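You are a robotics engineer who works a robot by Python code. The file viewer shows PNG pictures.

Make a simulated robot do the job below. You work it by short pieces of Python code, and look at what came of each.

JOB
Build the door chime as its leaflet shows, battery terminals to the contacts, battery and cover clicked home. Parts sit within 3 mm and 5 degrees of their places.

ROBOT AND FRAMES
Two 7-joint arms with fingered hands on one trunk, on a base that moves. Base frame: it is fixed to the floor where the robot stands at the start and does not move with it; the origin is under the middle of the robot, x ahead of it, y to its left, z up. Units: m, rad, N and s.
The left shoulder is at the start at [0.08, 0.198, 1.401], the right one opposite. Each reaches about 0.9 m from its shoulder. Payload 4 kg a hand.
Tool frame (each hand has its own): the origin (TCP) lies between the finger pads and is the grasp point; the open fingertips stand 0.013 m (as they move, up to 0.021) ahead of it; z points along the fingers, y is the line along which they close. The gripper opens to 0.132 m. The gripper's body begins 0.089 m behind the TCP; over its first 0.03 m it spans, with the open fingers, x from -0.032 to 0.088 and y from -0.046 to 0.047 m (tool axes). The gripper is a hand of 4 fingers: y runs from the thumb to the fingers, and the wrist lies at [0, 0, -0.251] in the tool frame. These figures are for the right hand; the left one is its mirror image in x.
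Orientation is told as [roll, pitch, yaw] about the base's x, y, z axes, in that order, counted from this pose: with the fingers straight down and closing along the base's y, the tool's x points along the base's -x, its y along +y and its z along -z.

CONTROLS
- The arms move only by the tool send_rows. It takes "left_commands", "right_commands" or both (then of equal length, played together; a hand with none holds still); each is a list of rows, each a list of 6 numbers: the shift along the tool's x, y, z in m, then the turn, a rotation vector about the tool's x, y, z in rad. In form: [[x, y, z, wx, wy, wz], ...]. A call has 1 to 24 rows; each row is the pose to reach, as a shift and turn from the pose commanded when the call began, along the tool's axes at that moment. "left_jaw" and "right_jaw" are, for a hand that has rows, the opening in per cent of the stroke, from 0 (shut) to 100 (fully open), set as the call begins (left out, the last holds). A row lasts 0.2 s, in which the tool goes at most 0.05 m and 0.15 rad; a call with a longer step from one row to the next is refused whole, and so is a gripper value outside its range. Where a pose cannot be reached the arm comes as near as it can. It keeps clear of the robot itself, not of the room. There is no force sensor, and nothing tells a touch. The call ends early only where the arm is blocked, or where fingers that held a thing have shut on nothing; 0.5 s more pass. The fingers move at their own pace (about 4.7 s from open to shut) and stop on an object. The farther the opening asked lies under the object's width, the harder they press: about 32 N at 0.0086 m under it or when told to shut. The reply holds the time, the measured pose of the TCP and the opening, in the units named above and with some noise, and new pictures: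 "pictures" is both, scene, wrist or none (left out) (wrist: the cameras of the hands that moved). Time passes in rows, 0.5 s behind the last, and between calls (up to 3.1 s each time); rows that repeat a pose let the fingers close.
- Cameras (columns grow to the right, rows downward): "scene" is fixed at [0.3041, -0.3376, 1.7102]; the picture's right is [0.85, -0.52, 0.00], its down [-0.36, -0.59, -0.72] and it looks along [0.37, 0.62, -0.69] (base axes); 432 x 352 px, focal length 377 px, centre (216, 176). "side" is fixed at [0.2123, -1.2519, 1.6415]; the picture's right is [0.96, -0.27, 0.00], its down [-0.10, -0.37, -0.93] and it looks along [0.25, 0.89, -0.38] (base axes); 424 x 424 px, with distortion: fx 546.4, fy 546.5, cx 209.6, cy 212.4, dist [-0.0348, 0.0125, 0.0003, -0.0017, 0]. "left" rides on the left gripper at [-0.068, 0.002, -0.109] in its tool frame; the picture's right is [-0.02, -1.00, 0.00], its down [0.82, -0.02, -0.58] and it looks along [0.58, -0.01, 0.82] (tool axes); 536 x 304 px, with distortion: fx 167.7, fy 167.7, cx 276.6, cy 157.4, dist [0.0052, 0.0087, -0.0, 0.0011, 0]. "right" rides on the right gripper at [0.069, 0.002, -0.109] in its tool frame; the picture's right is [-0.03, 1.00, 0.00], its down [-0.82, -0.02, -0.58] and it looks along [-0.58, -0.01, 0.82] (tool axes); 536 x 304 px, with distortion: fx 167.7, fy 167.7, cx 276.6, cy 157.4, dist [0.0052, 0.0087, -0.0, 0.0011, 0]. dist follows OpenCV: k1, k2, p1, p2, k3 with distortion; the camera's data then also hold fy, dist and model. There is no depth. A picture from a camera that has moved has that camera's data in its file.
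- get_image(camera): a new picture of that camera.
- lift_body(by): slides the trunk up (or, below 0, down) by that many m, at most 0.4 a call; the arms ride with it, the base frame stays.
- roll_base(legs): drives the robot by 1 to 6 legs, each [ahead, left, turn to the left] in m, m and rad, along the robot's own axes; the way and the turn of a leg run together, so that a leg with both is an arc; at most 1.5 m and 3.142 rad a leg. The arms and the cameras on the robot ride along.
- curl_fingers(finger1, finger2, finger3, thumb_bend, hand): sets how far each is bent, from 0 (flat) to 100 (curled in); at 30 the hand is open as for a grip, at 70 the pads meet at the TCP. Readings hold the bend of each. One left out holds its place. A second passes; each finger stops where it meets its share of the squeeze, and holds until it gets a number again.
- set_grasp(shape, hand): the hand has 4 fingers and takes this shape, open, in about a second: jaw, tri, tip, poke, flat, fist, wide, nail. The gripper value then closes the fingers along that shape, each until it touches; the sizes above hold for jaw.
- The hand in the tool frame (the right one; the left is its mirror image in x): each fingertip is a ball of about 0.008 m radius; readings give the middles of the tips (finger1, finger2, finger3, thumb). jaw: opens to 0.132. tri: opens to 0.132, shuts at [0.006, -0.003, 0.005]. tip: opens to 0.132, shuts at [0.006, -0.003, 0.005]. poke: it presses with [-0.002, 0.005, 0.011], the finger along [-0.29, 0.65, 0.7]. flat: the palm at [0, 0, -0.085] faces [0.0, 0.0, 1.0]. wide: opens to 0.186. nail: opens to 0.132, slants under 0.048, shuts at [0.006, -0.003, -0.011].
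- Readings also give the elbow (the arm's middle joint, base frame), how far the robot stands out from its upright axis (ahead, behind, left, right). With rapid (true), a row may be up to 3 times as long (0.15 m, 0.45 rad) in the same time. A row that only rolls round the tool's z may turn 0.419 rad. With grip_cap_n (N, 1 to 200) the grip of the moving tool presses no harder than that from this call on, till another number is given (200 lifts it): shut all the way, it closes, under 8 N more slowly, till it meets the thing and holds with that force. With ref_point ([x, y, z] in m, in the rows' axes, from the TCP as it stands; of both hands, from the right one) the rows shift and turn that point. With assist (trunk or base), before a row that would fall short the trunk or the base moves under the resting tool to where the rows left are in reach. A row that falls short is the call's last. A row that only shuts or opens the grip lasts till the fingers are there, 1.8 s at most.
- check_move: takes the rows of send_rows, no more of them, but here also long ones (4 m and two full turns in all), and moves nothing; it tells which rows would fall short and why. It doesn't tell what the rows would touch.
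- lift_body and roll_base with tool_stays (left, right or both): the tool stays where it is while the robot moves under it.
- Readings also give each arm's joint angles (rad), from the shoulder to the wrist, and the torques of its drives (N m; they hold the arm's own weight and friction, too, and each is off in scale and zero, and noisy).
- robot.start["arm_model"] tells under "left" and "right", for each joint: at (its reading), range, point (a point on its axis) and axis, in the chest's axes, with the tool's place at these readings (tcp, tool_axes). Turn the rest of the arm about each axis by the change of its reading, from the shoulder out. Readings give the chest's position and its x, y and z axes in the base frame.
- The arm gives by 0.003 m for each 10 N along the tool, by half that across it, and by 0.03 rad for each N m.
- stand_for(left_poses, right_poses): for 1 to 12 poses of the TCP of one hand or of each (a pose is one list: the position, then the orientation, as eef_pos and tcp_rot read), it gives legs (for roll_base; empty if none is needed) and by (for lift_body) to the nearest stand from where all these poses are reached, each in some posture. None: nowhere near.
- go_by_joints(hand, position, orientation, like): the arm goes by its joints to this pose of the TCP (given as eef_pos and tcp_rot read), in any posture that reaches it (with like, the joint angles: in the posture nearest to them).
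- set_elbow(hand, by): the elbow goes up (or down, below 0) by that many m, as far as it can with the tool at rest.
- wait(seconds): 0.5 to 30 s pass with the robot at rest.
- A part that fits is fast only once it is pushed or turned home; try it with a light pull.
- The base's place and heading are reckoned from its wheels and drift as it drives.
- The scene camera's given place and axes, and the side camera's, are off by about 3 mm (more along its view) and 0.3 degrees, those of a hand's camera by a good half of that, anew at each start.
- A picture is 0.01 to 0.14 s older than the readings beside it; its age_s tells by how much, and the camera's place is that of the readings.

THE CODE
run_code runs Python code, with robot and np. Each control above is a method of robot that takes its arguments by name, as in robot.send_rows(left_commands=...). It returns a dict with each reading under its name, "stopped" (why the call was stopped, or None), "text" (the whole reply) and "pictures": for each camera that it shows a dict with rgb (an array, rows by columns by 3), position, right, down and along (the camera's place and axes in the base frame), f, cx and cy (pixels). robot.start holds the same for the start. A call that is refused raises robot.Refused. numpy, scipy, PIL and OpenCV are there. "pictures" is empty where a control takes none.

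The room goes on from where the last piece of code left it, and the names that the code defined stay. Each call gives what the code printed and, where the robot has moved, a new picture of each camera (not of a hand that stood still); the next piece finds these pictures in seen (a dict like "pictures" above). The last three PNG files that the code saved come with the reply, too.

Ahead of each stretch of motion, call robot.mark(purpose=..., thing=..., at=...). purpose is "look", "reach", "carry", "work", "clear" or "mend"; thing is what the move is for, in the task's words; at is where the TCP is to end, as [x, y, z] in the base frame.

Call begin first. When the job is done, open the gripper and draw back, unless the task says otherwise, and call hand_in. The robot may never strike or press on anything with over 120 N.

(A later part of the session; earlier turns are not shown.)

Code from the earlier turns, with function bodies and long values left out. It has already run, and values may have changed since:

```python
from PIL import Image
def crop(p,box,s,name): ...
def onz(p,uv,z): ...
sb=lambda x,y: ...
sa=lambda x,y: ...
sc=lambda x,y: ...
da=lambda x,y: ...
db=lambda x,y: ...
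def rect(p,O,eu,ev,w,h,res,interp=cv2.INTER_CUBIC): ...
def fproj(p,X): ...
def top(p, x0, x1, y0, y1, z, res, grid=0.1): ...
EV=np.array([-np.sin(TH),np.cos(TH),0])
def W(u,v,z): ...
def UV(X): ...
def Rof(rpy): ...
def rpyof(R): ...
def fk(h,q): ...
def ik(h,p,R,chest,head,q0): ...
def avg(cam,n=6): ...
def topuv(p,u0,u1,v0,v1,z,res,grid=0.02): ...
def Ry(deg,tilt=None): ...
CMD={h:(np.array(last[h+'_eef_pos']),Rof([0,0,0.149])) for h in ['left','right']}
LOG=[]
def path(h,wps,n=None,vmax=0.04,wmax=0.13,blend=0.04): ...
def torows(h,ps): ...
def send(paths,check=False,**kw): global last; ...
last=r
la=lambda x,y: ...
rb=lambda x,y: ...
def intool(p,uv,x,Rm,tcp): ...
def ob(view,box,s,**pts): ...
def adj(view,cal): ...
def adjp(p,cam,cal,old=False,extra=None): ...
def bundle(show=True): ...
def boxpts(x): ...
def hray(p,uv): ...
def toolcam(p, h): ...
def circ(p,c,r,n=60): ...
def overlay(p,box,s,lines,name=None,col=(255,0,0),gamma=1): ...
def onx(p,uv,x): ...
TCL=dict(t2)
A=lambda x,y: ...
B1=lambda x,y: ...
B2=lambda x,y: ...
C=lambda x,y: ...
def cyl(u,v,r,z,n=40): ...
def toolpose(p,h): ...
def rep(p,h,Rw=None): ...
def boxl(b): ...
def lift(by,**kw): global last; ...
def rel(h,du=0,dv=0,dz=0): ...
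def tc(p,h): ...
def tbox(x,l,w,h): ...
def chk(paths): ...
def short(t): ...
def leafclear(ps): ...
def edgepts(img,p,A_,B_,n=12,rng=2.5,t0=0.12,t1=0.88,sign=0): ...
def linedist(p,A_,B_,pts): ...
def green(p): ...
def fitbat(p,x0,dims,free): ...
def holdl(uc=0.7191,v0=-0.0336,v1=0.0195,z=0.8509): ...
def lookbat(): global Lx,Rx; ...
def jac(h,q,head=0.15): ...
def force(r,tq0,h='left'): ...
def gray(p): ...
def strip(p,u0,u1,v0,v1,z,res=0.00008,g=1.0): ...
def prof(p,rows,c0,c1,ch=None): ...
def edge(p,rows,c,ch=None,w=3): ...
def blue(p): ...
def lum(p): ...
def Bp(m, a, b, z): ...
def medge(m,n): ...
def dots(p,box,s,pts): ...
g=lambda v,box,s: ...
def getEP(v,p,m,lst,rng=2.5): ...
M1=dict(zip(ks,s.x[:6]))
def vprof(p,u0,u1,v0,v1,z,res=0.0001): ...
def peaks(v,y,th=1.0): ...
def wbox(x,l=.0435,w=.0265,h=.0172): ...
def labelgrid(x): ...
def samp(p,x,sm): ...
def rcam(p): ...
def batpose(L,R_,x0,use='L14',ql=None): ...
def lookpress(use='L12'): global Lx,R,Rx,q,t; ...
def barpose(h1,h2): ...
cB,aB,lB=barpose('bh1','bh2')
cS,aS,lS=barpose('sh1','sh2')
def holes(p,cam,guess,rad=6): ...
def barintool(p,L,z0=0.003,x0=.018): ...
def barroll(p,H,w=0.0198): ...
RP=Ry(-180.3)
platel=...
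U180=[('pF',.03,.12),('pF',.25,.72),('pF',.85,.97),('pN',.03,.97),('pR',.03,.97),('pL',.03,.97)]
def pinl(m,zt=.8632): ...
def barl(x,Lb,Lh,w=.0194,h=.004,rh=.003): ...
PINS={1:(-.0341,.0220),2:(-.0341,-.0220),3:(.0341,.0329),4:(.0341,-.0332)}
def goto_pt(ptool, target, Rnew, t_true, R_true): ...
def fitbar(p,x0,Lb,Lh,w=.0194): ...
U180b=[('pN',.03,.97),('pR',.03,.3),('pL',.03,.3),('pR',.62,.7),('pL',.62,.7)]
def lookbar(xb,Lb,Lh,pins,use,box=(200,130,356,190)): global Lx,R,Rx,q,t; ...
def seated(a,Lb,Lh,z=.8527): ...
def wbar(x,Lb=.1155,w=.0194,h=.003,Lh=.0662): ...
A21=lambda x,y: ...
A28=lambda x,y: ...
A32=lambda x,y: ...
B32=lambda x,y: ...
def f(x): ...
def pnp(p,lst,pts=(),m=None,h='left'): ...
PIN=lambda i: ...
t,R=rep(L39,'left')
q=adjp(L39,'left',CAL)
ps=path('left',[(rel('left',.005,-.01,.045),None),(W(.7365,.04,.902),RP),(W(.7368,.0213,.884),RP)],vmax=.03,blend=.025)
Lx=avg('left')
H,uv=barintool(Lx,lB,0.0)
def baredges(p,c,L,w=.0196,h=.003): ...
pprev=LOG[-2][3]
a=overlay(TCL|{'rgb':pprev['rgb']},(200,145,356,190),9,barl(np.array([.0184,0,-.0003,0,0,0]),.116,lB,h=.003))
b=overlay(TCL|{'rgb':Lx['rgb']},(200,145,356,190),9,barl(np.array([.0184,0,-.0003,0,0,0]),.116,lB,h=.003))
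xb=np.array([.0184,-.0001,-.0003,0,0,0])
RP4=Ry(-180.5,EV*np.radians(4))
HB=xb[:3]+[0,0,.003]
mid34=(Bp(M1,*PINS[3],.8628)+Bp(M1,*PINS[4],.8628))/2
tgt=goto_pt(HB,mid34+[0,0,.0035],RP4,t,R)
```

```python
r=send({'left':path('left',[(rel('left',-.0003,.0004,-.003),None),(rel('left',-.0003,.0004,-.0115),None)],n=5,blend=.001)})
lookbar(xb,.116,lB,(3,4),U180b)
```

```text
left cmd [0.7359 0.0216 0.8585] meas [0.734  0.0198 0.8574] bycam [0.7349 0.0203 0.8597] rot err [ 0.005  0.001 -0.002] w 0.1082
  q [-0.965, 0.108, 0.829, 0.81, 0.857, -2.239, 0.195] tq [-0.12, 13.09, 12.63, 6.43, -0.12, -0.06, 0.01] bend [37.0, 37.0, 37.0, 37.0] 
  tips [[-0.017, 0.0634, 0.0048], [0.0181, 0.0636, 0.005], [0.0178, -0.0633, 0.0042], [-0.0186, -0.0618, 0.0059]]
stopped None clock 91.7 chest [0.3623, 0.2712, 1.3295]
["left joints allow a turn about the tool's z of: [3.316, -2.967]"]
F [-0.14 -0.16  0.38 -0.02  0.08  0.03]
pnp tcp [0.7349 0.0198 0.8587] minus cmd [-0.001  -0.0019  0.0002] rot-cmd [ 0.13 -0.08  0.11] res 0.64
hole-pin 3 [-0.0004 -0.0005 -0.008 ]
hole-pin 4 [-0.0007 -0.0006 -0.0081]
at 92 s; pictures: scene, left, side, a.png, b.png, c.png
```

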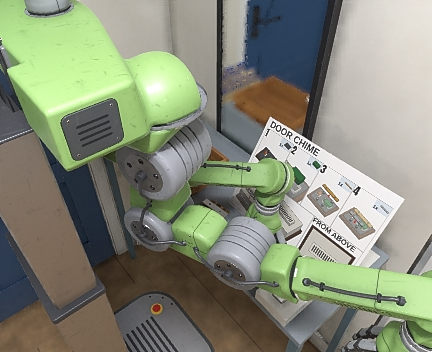

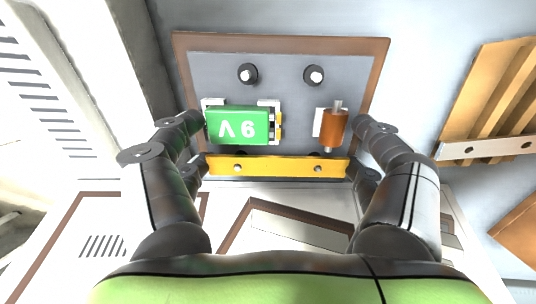

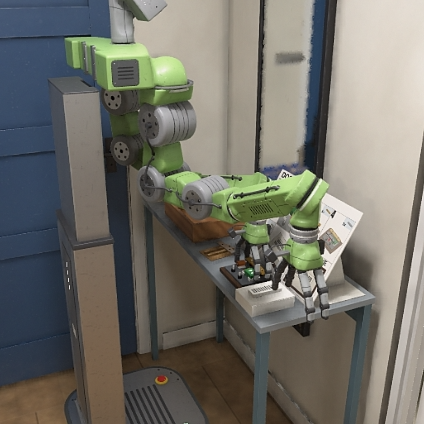

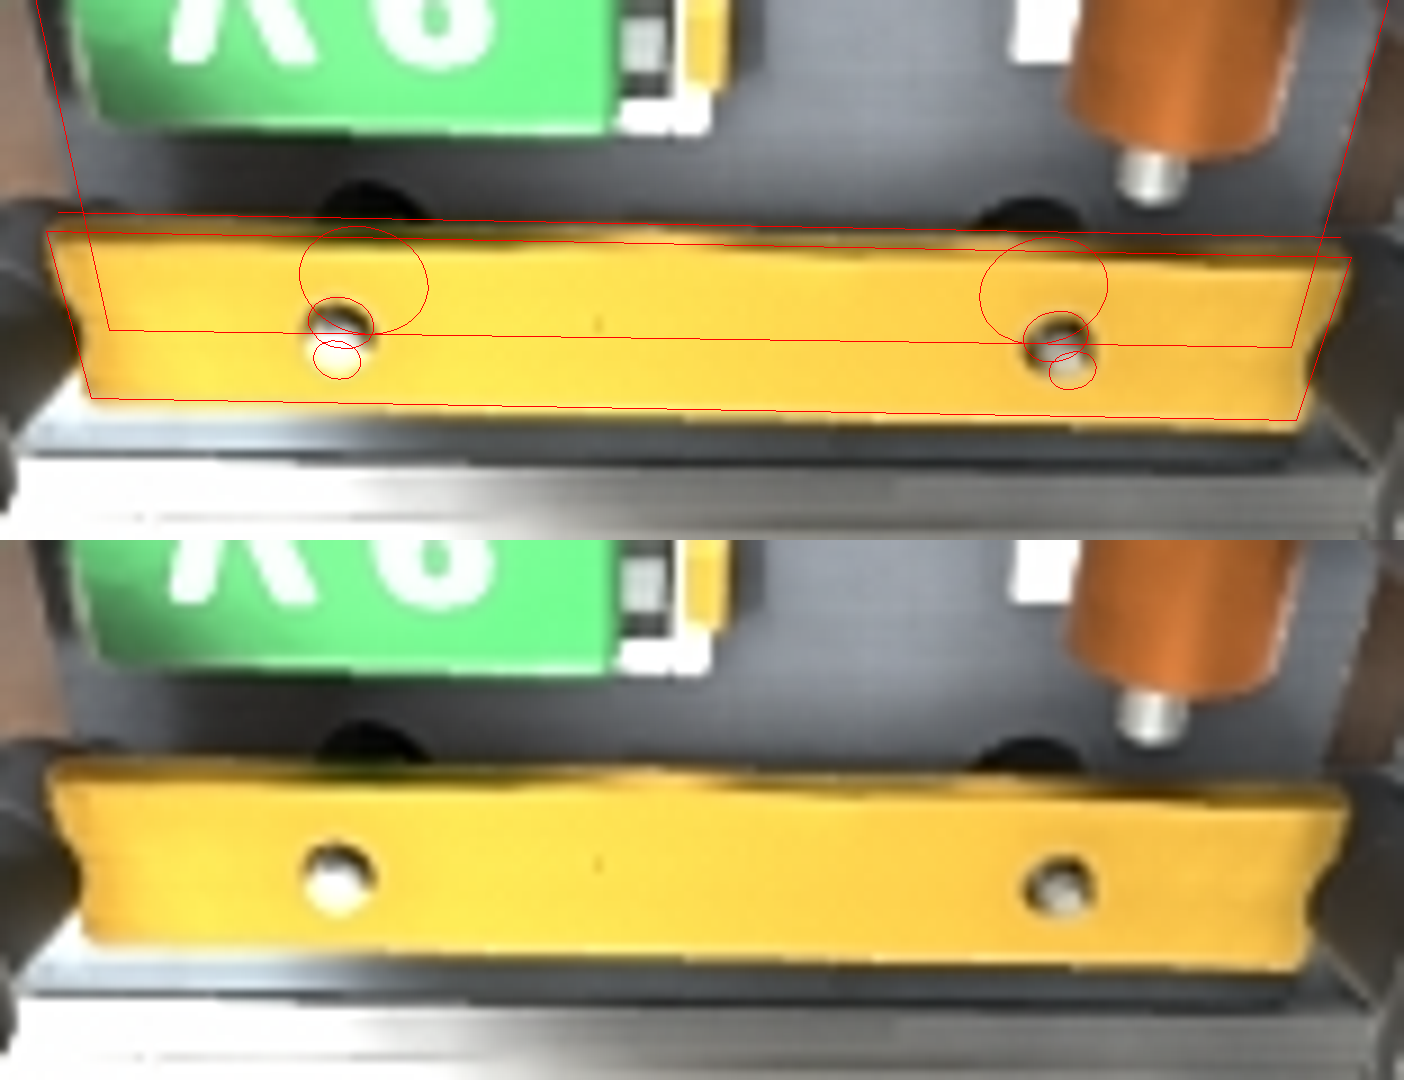

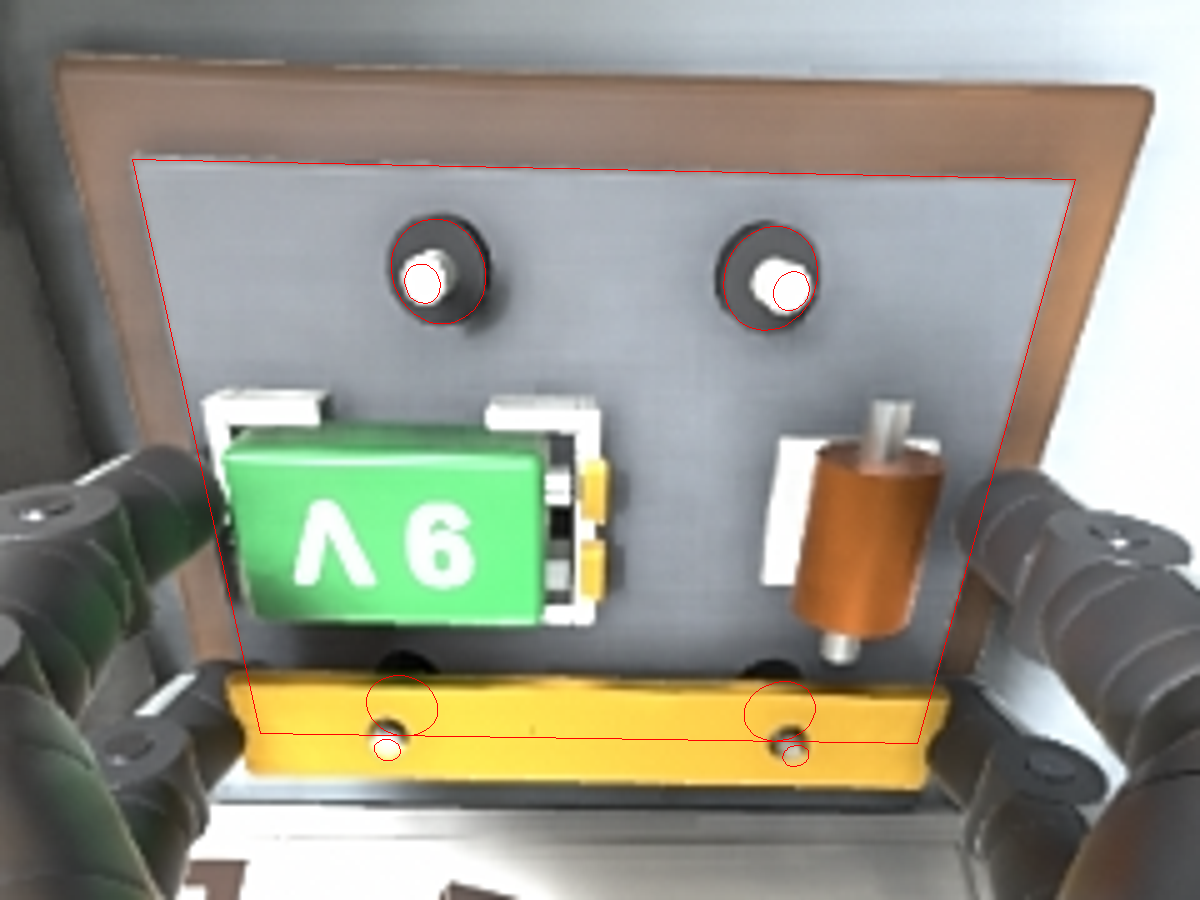

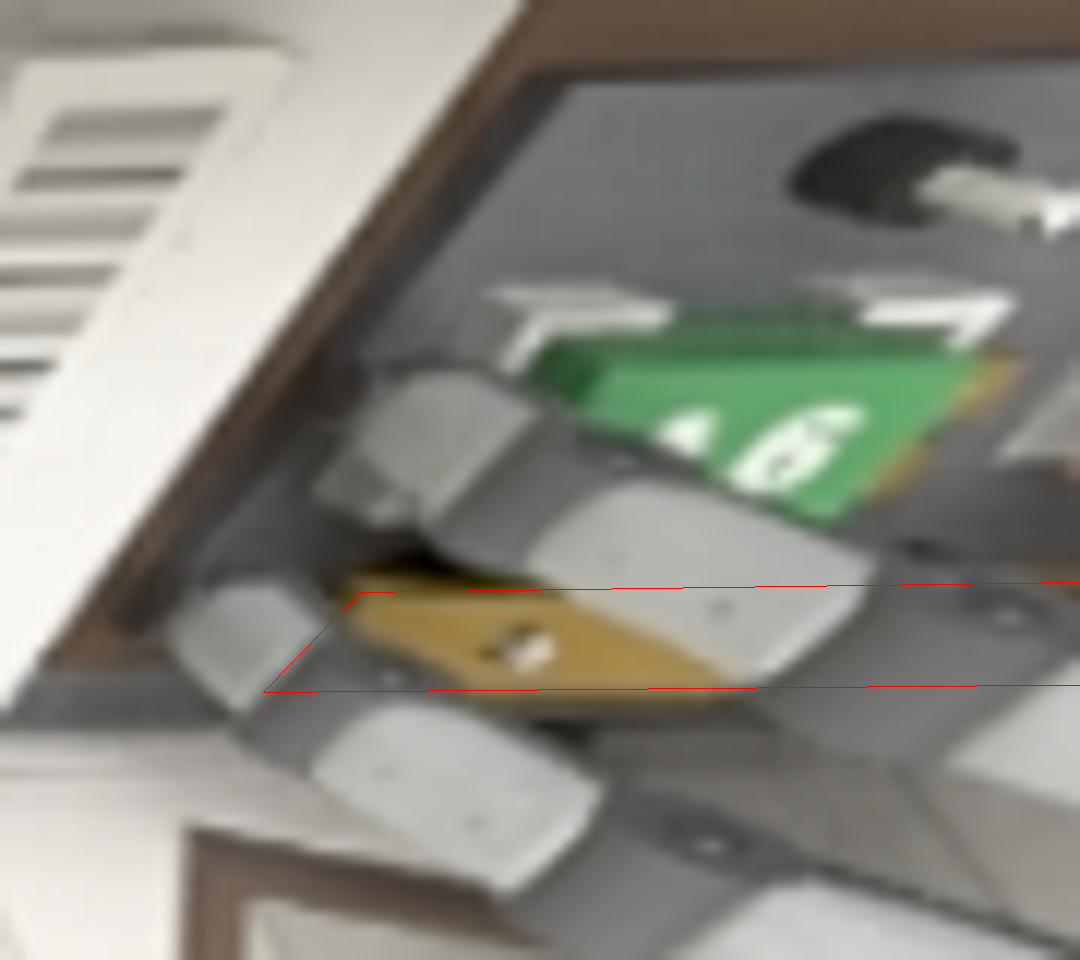

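```python
robot.mark(purpose='clear',thing='brass bar',at=CMD['left'][0].tolist())
r=send({'left':[CMD['left']]},left_jaw=100)
lookbar(xb,.116,lB,(3,4),U180b)
overlay(q,(160,20,400,200),5,pinl(M1,.8628)+platel(M1)+seated(.0341,.116,lB),'b.png');
```

```text
left cmd [0.7359 0.0216 0.8585] meas [0.734  0.02   0.8576] bycam [0.7348 0.0205 0.8598] rot err [ 0.004 -0.    -0.   ] w 0.1321
  q [-0.965, 0.108, 0.829, 0.81, 0.857, -2.239, 0.195] tq [0.1, 13.28, 12.07, 6.16, 0.07, 0.02, 0.02] bend [30.0, 32.0, 33.0, 30.0] 
  tips [[-0.0177, 0.0731, 0.0055], [0.0184, 0.0691, 0.0078], [0.0175, -0.0692, 0.0082], [-0.0183, -0.0744, 0.0066]]
stopped None clock 92.8 chest [0.3622, 0.2714, 1.3295]
["left joints allow a turn about the tool's z of: [3.316, -2.967]"]
F [ 0.19 -0.04  0.91  0.01 -0.02  0.02]
pnp tcp [0.7349 0.0201 0.8589] minus cmd [-0.001  -0.0016  0.0004] rot-cmd [ 0.14 -0.16  0.11] res 0.64
hole-pin 3 [-0.0005 -0.0002 -0.0078]
hole-pin 4 [-0.0007 -0.0003 -0.0079]
at 93 s; pictures: scene, left, side, a.png, c.png, b.png
```

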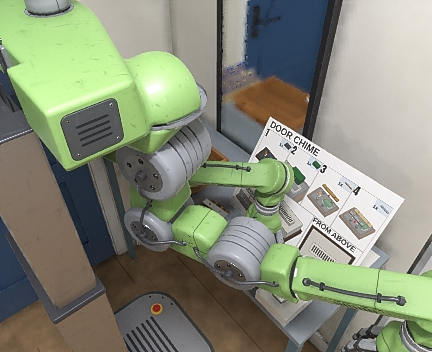

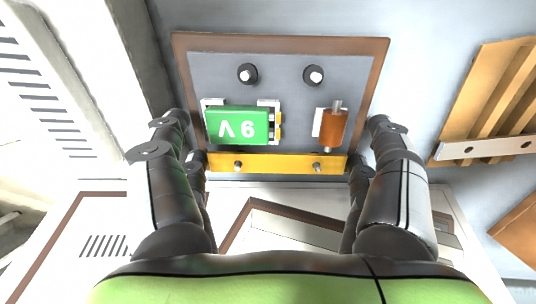

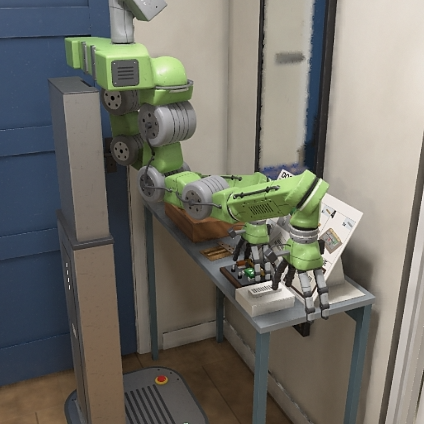

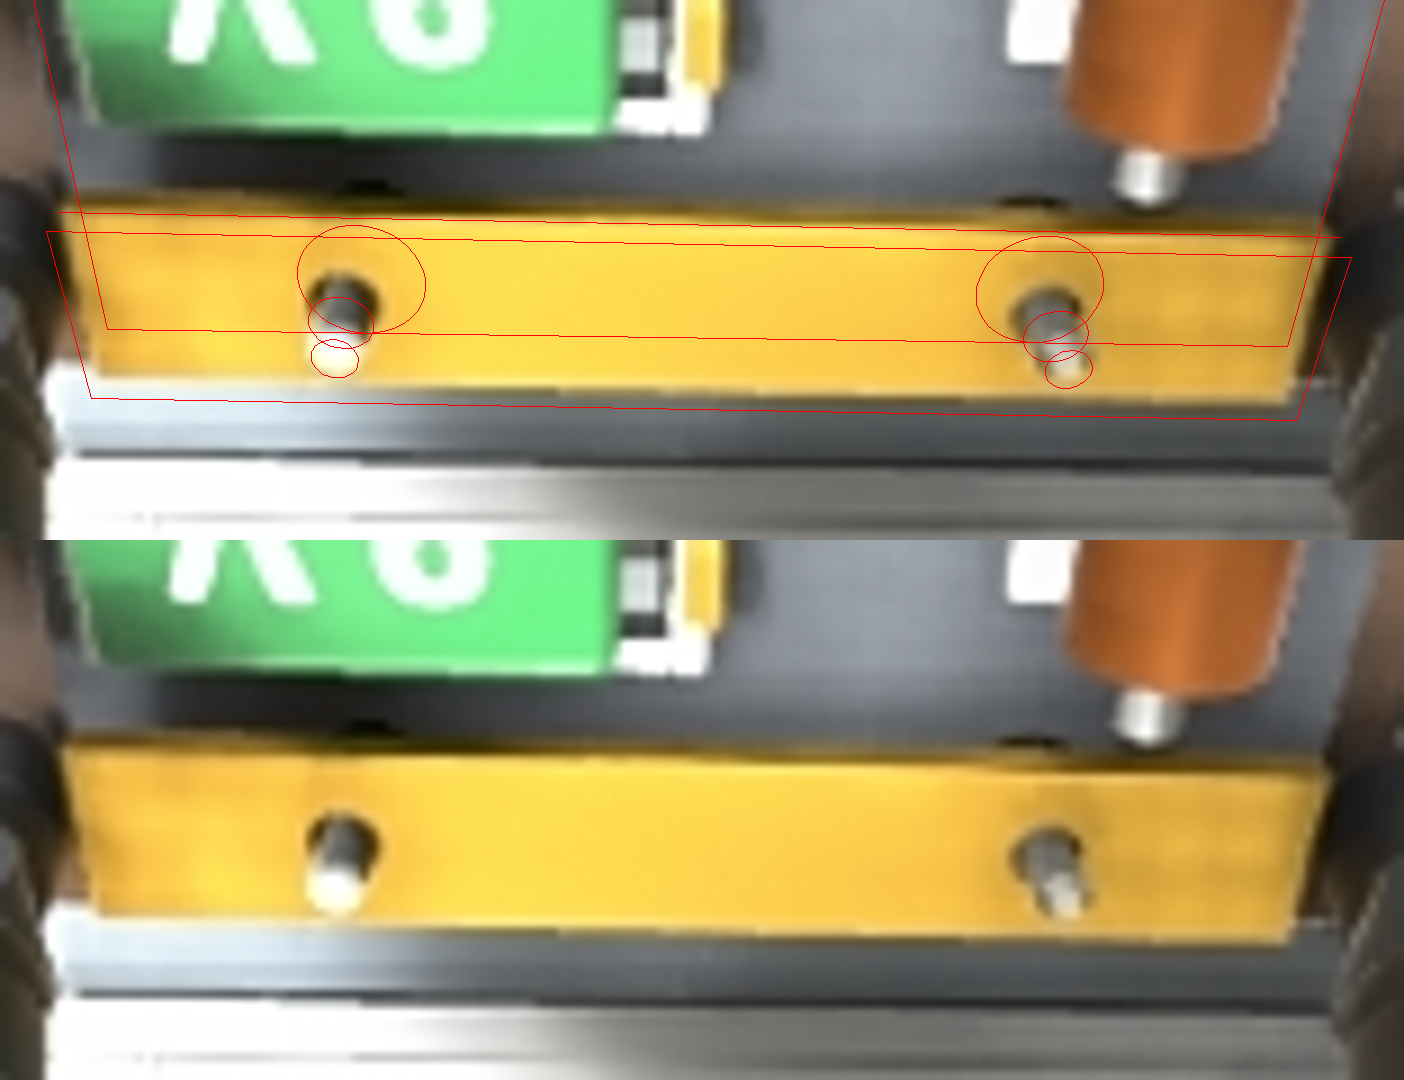

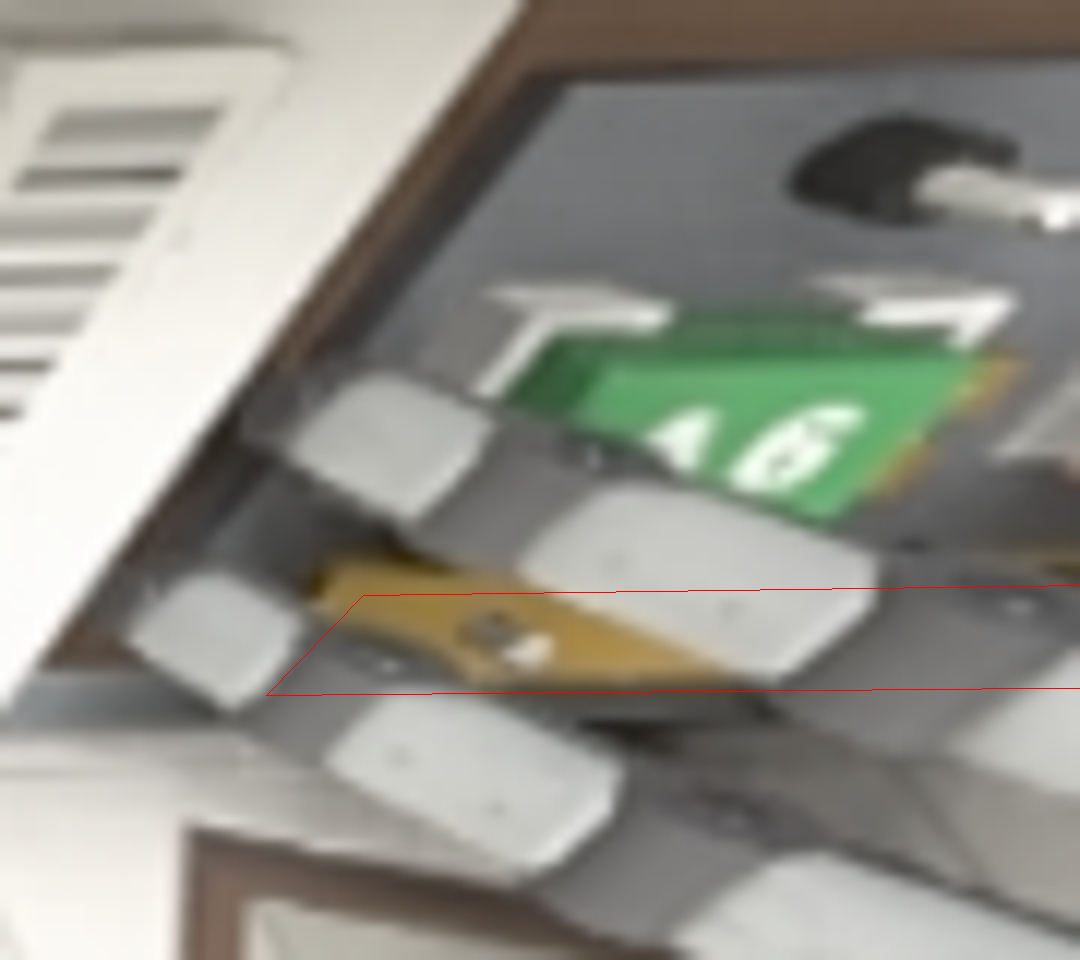

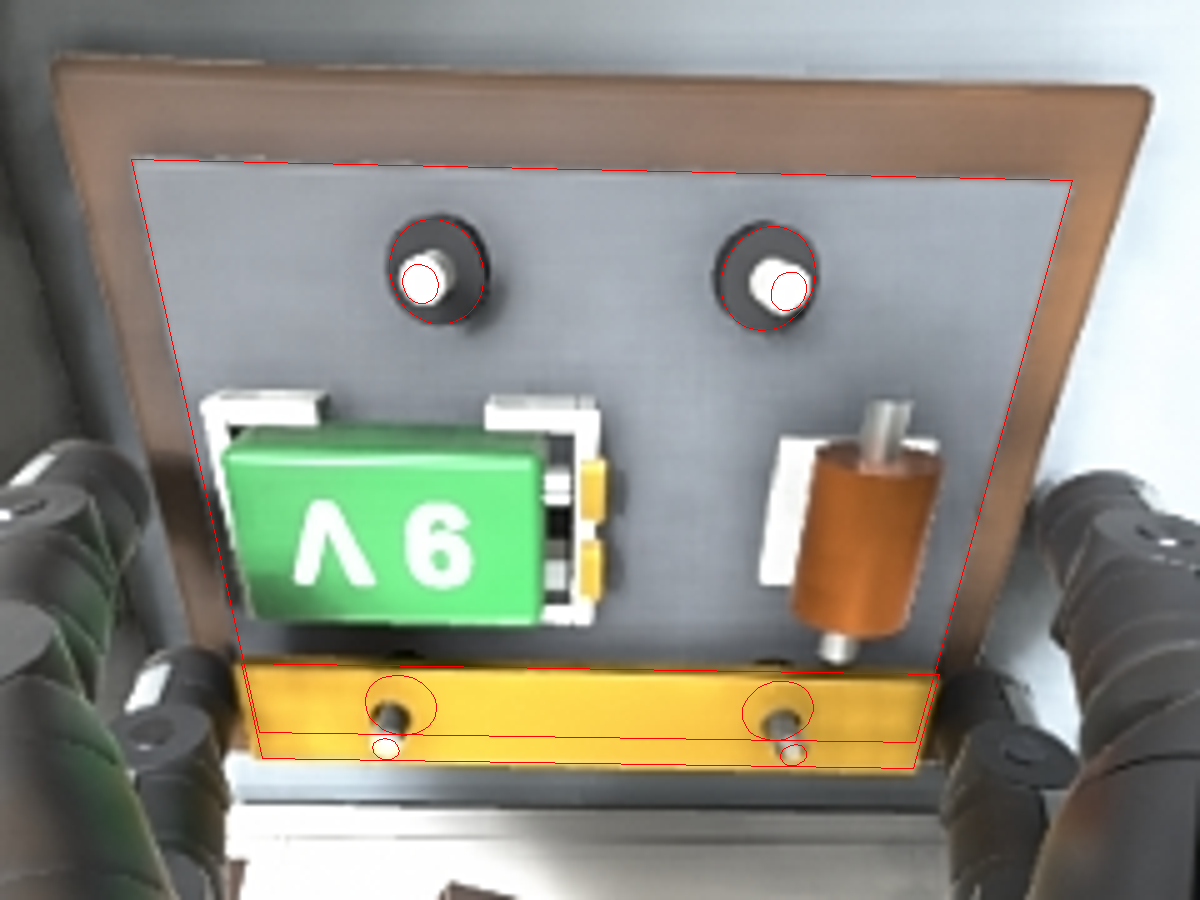

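```python
print(cS,aS)
RS=Ry(-180+aS)
cSw=W(*cS) if abs(cS[0]-.7442)<.002 else cS
print(UV(cSw))
gS=cSw-RS@np.array([.018,0,0])+W(.002,.001,.004)
robot.mark(purpose='reach',thing='steel bar',at=gS.tolist())
ps=path('left',[(rel('left',0,0,.05),None),(gS+W(0,-.03,.065),RS),(gS+W(0,0,.035),RS)],vmax=.035,blend=.02)
print(len(ps),[UV(p[0]) for p in ps])
r=send({'left':ps})
Ls=avg('left');crop(Ls,(150,40,400,200),5,'a.png')
Rx=avg('right');overlay(rcam(Rx),(446,105,536,185),12,seated(.0341,.116,lB),'c.png',gamma=0.7);
```

```text
[0.7442 0.2163 0.8345] 7.284597503608002
[0.7442 0.2163 0.8345]
10 [array([0.7359, 0.0216, 0.8694]), array([0.7359, 0.0221, 0.8923]), array([0.7352, 0.0377, 0.9075]), array([0.7338, 0.0684, 0.9071]), array([0.7323, 0.0995, 0.9061]), array([0.7309, 0.1307, 0.9052]), array([0.7294, 0.1619, 0.9042]), array([0.7285, 0.19  , 0.8963]), array([0.7284, 0.2073, 0.8813]), array([0.7284, 0.215 , 0.8735])]
left cmd [0.7284 0.215  0.8735] meas [0.7264 0.2137 0.8735] bycam [0.725  0.2143 0.8744] rot err [ 0.003  0.005 -0.001] w 0.1317
  q [-0.679, -0.639, 1.185, 1.321, 0.899, -2.384, 0.129] tq [0.39, 5.32, 11.03, 6.34, -0.05, -0.09, 0.01] bend [30.0, 30.0, 30.0, 30.0] 
  tips [[-0.0177, 0.0731, 0.0055], [0.0181, 0.0738, 0.0048], [0.0181, -0.0736, 0.005], [-0.0183, -0.0744, 0.0066]]
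stopped None clock 95.3 chest [0.361, 0.2733, 1.3293]
["left joints allow a turn about the tool's z of: [3.491, -2.967]"]
at 95 s; pictures: scene, left, side, a.png, c.png
```

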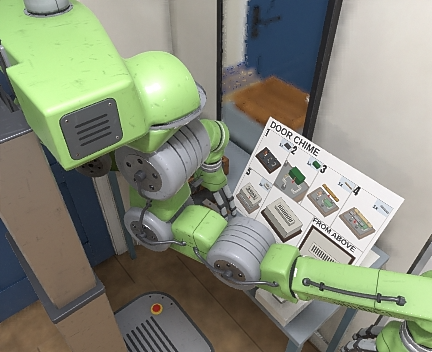

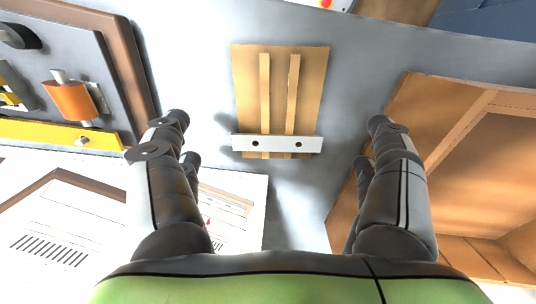

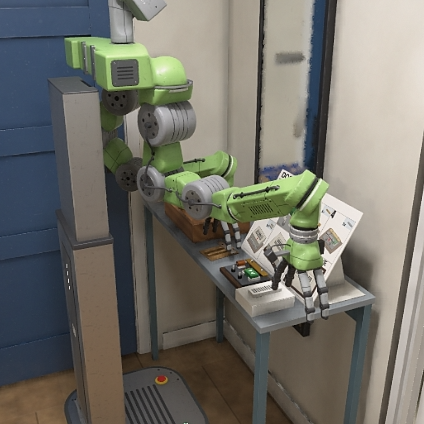

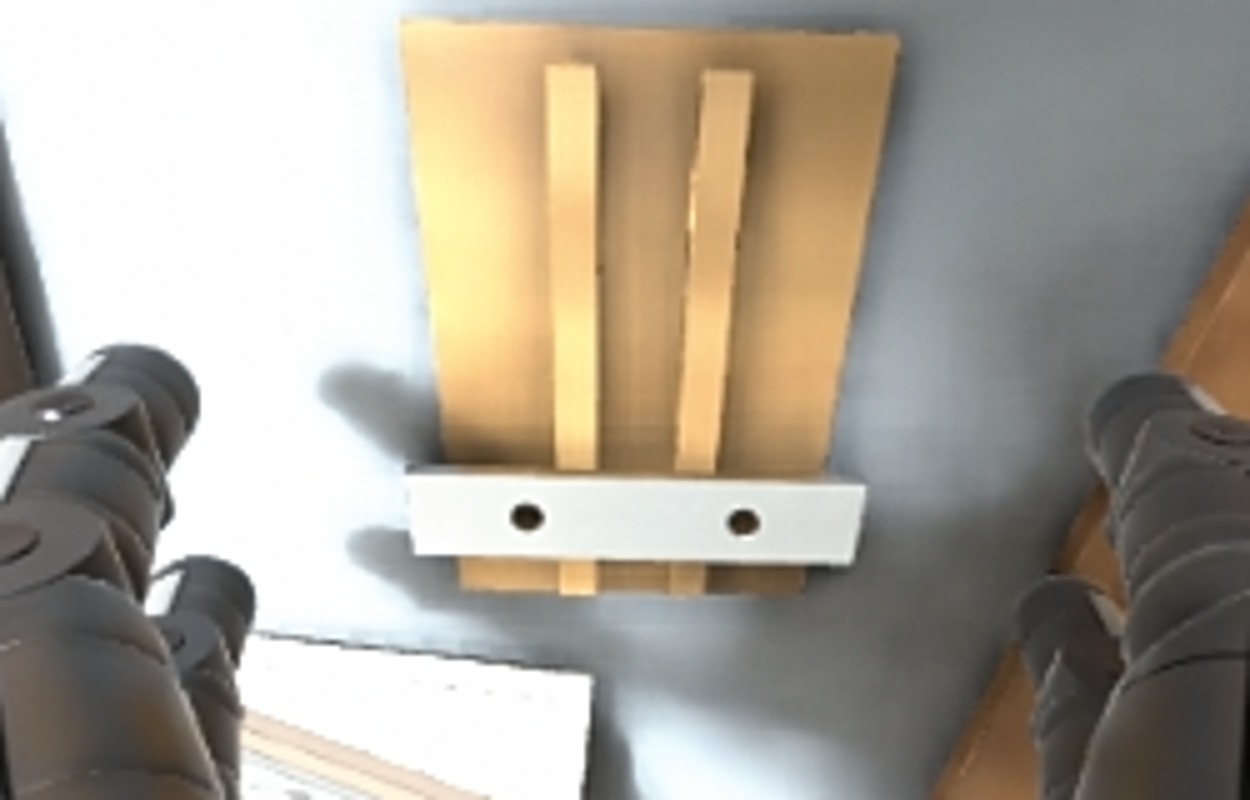

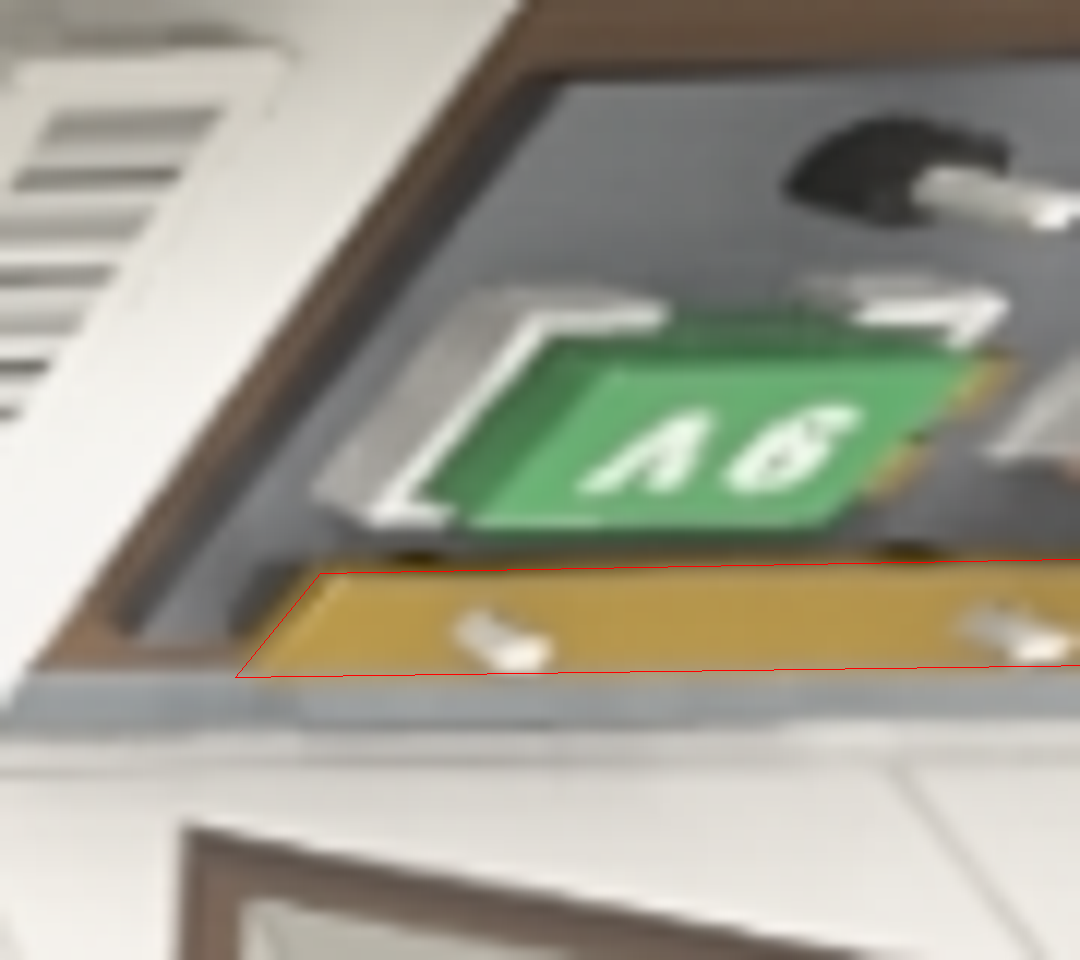

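```python
H,uv=barintool(Ls,lS,0.039)
c=H.mean(0);print(c,np.degrees(np.arctan2(H[0,0]-H[1,0],H[0,1]-H[1,1])))
overlay(TCL|{'rgb':Ls['rgb']},(210,115,346,170),10,barl(np.r_[c,0,0,0],.092,lS,h=.003),'a.png')
# rack base edge positions in tool frame
for px in [(150+441/5-.5,40+450/5-.5),(150+828/5-.5,40+460/5-.5),(150+400/5-.5,40+20/5-.5),(150+899/5-.5,40+38/5-.5)]:
    print(onz(TCL,px,c[2]+.0128).round(4))
```

```text
holes px [[254.95, 142.97], [298.18, 144.01]] tool [[0.0191, 0.0225, 0.0382], [0.0193, -0.0218, 0.0382]]
[0.0192 0.0004 0.0382] -0.2421068864166579
[0.0107 0.0416 0.051 ]
[ 0.0111 -0.0403  0.051 ]
[-0.064   0.0398  0.051 ]
[-0.0634 -0.0397  0.051 ]
at 95 s; pictures: a.png
```

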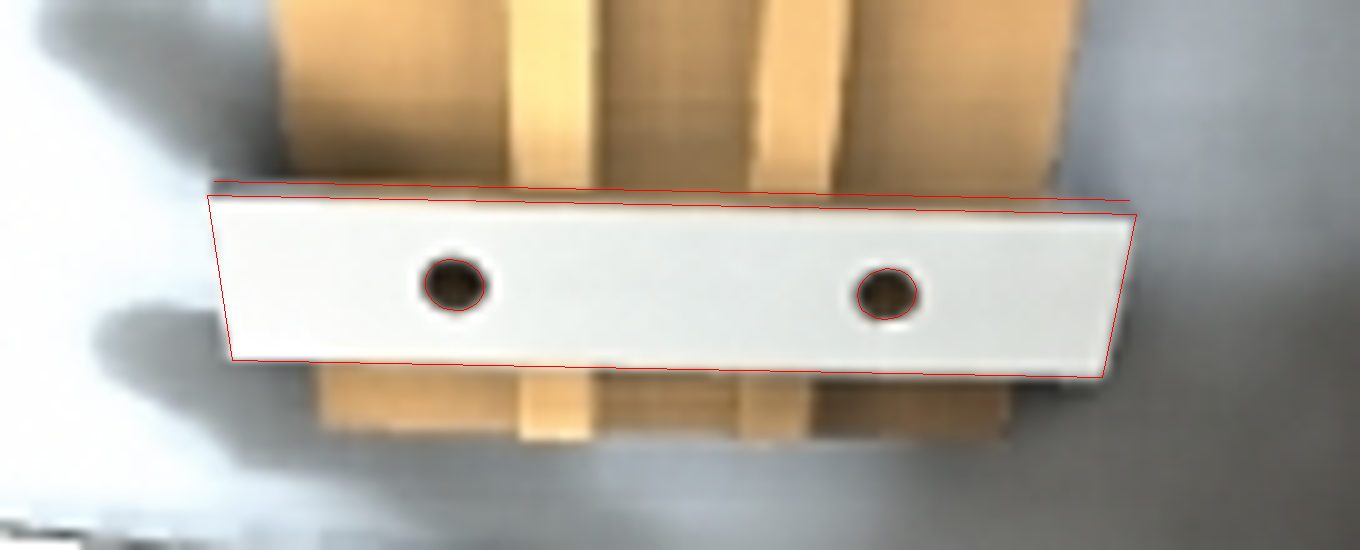

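```python
g2=CMD['left'][0]+RS@np.array([.0011,.0004,.0358])
r=send({'left':path('left',[(g2,RS)],n=5)},left_jaw=80)
Ls2=avg('left');H,uv=barintool(Ls2,lS,0.003)
overlay(TCL|{'rgb':Ls2['rgb']},(160,90,400,200),6,barl(np.r_[H.mean(0),0,0,0],.092,lS,h=.003),'a.png');
```

```text
left cmd [0.7295 0.2148 0.8377] meas [0.7286 0.2131 0.8362] bycam [0.7278 0.2142 0.8376] rot err [ 0.005  0.004 -0.001] w 0.101
  q [-0.677, -0.586, 1.066, 1.311, 0.808, -2.25, 0.038] tq [-0.14, 4.84, 10.27, 6.46, -0.07, -0.01, -0.02] bend [39.0, 39.0, 39.0, 40.0] 
  tips [[-0.0183, 0.0591, 0.0053], [0.0176, 0.0603, 0.0062], [0.0188, -0.0597, 0.0043], [-0.0176, -0.0598, 0.0053]]
stopped None clock 96.8 chest [0.361, 0.2734, 1.3293]
["left joints allow a turn about the tool's z of: [3.316, -3.142]"]
holes px [[250.93, 162.83], [303.49, 164.02]] tool [[0.0173, 0.022, 0.0021], [0.0175, -0.0223, 0.0021]]
at 97 s; pictures: scene, left, side, a.png
```

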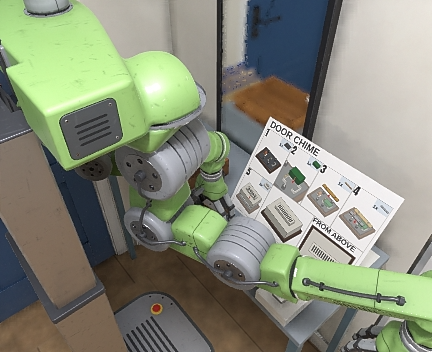

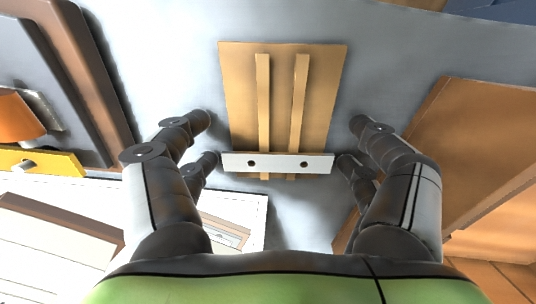

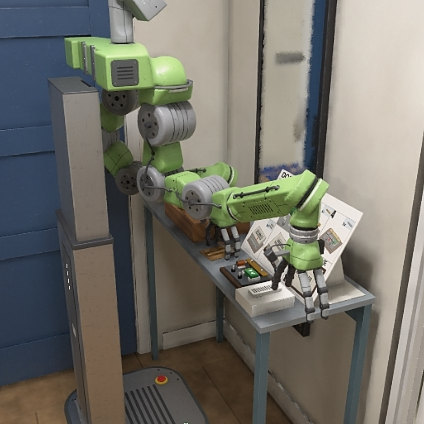

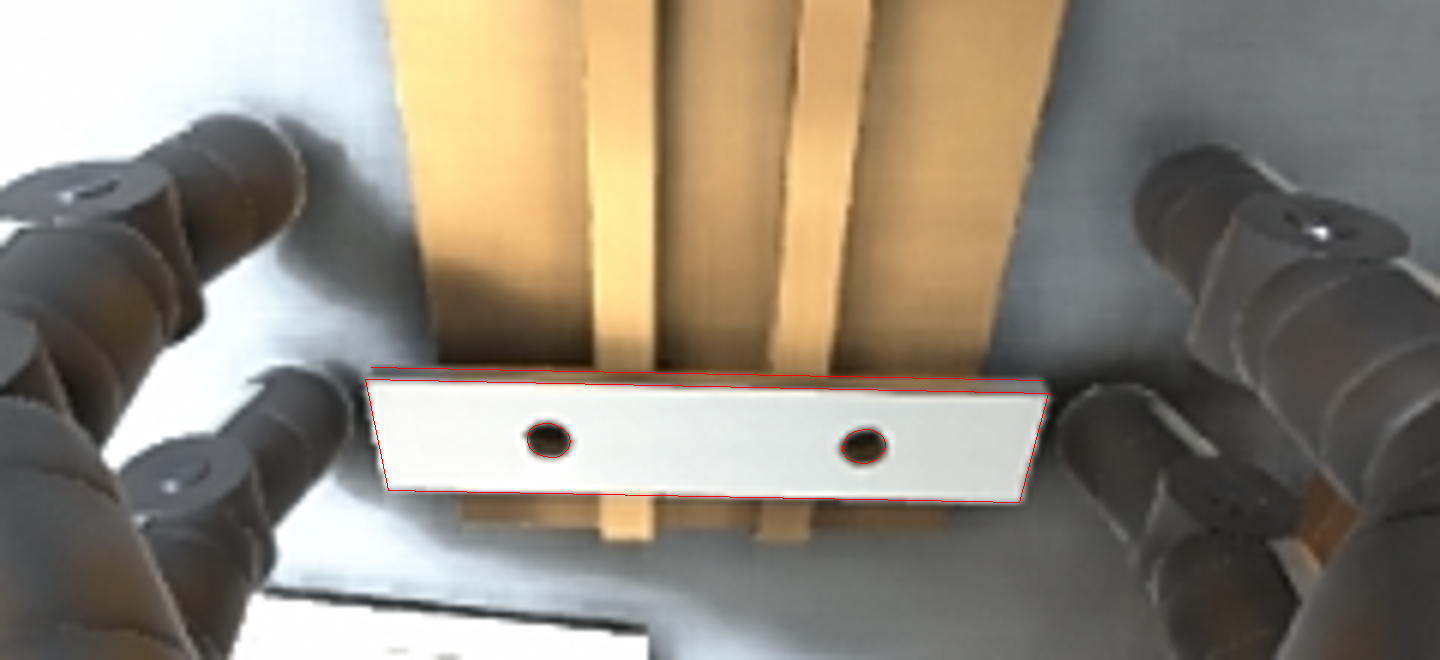

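```python
g3=CMD['left'][0]+RS@np.array([-.0006,0,0])
r=send({'left':[(g3,RS)]*2},left_jaw=63.5,grip_cap_n=15)
Ls3=avg('left');H,uv=barintool(Ls3,lS,0.003);barroll(Ls3,H)
overlay(TCL|{'rgb':Ls3['rgb']},(160,90,400,200),6,barl(np.r_[H.mean(0),0,0,0],.092,lS,h=.003),'a.png');
```

```text
left cmd [0.7289 0.2147 0.8377] meas [0.7281 0.2137 0.8369] bycam [0.726  0.2145 0.8373] rot err [ 0.005  0.004 -0.001] w 0.0851
  q [-0.679, -0.588, 1.068, 1.312, 0.808, -2.25, 0.04] tq [-0.08, 5.47, 10.13, 5.95, -0.02, -0.02, 0.02] bend [43.0, 43.0, 43.0, 45.0] 
  tips [[-0.0183, 0.0528, 0.0049], [0.0186, 0.052, 0.0049], [0.0184, -0.0518, 0.0046], [-0.0182, -0.0497, 0.0046]]
stopped None clock 98.5 chest [0.3611, 0.2734, 1.3293]
["left joints allow a turn about the tool's z of: [3.316, -3.142]"]
holes px [[256.87, 165.23], [307.83, 166.1]] tool [[0.0216, 0.0174, 0.0045], [0.0215, -0.0268, 0.0045]]
edges x [0.0111 0.0311] width 0.02004 mid-hole -0.00047
at 98 s; pictures: scene, left, side, a.png
```

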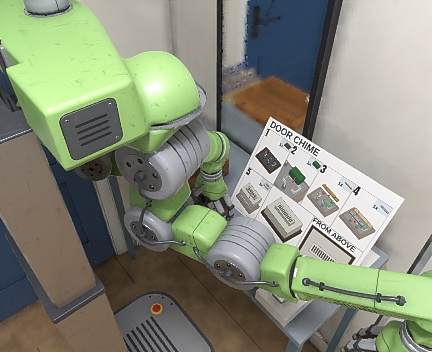

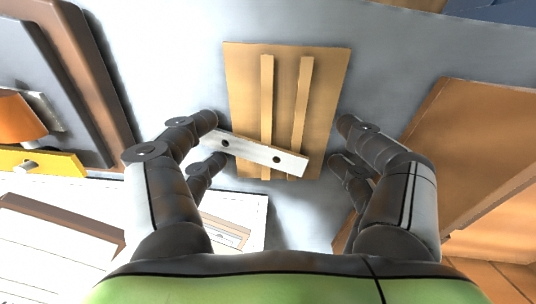

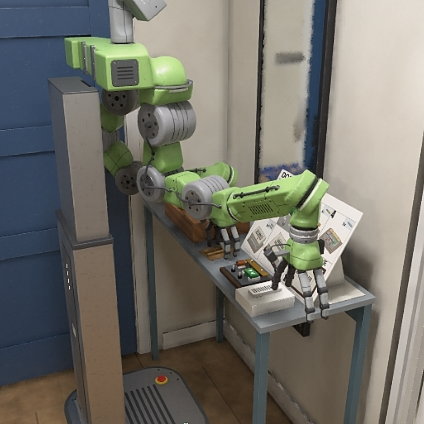

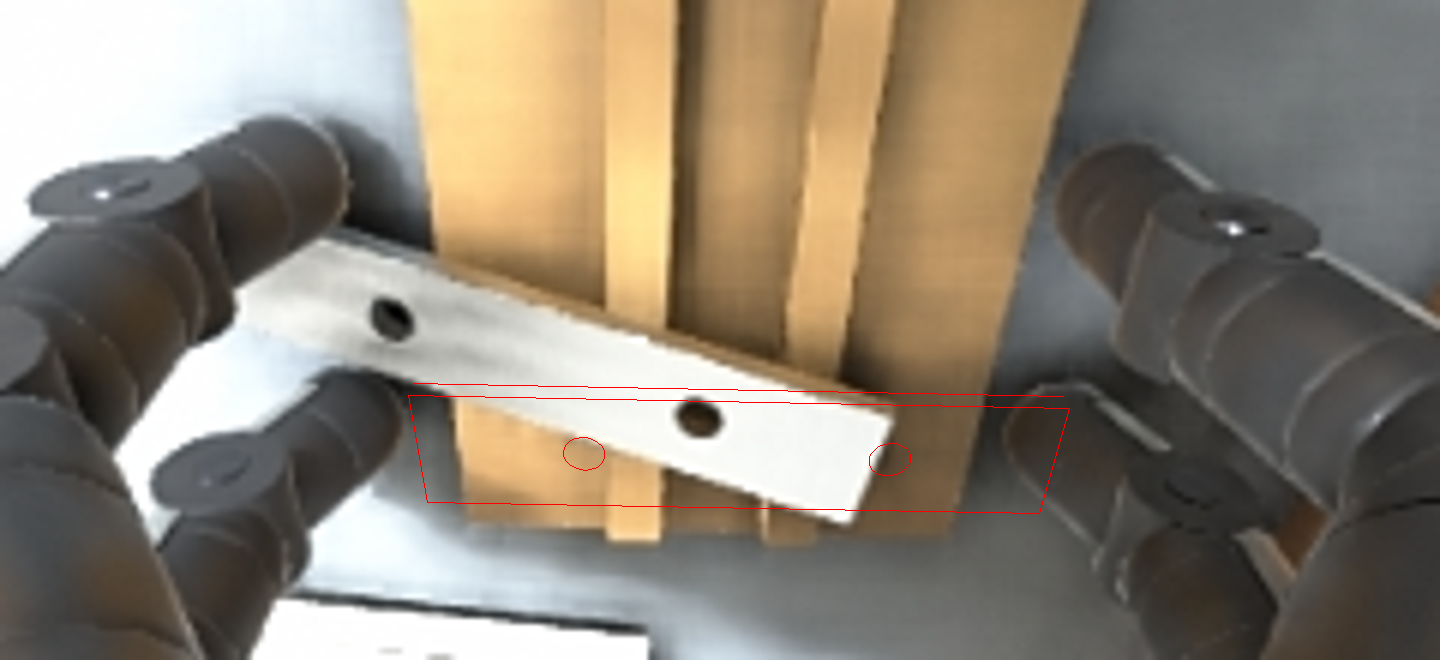

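```python
g=robot.get_image(camera='left');print(g['text'][:1500])
Ls4=avg('left');crop(Ls4,(170,90,370,200),7,'a.png')
S4=avg('side',10);crop(S4,(190,215,260,275),16,'b.png')
R4=avg('right');crop(R4,(440,90,536,190),10,'c.png')
```

```text
taken
at 98 s; pictures: a.png, b.png, c.png
```

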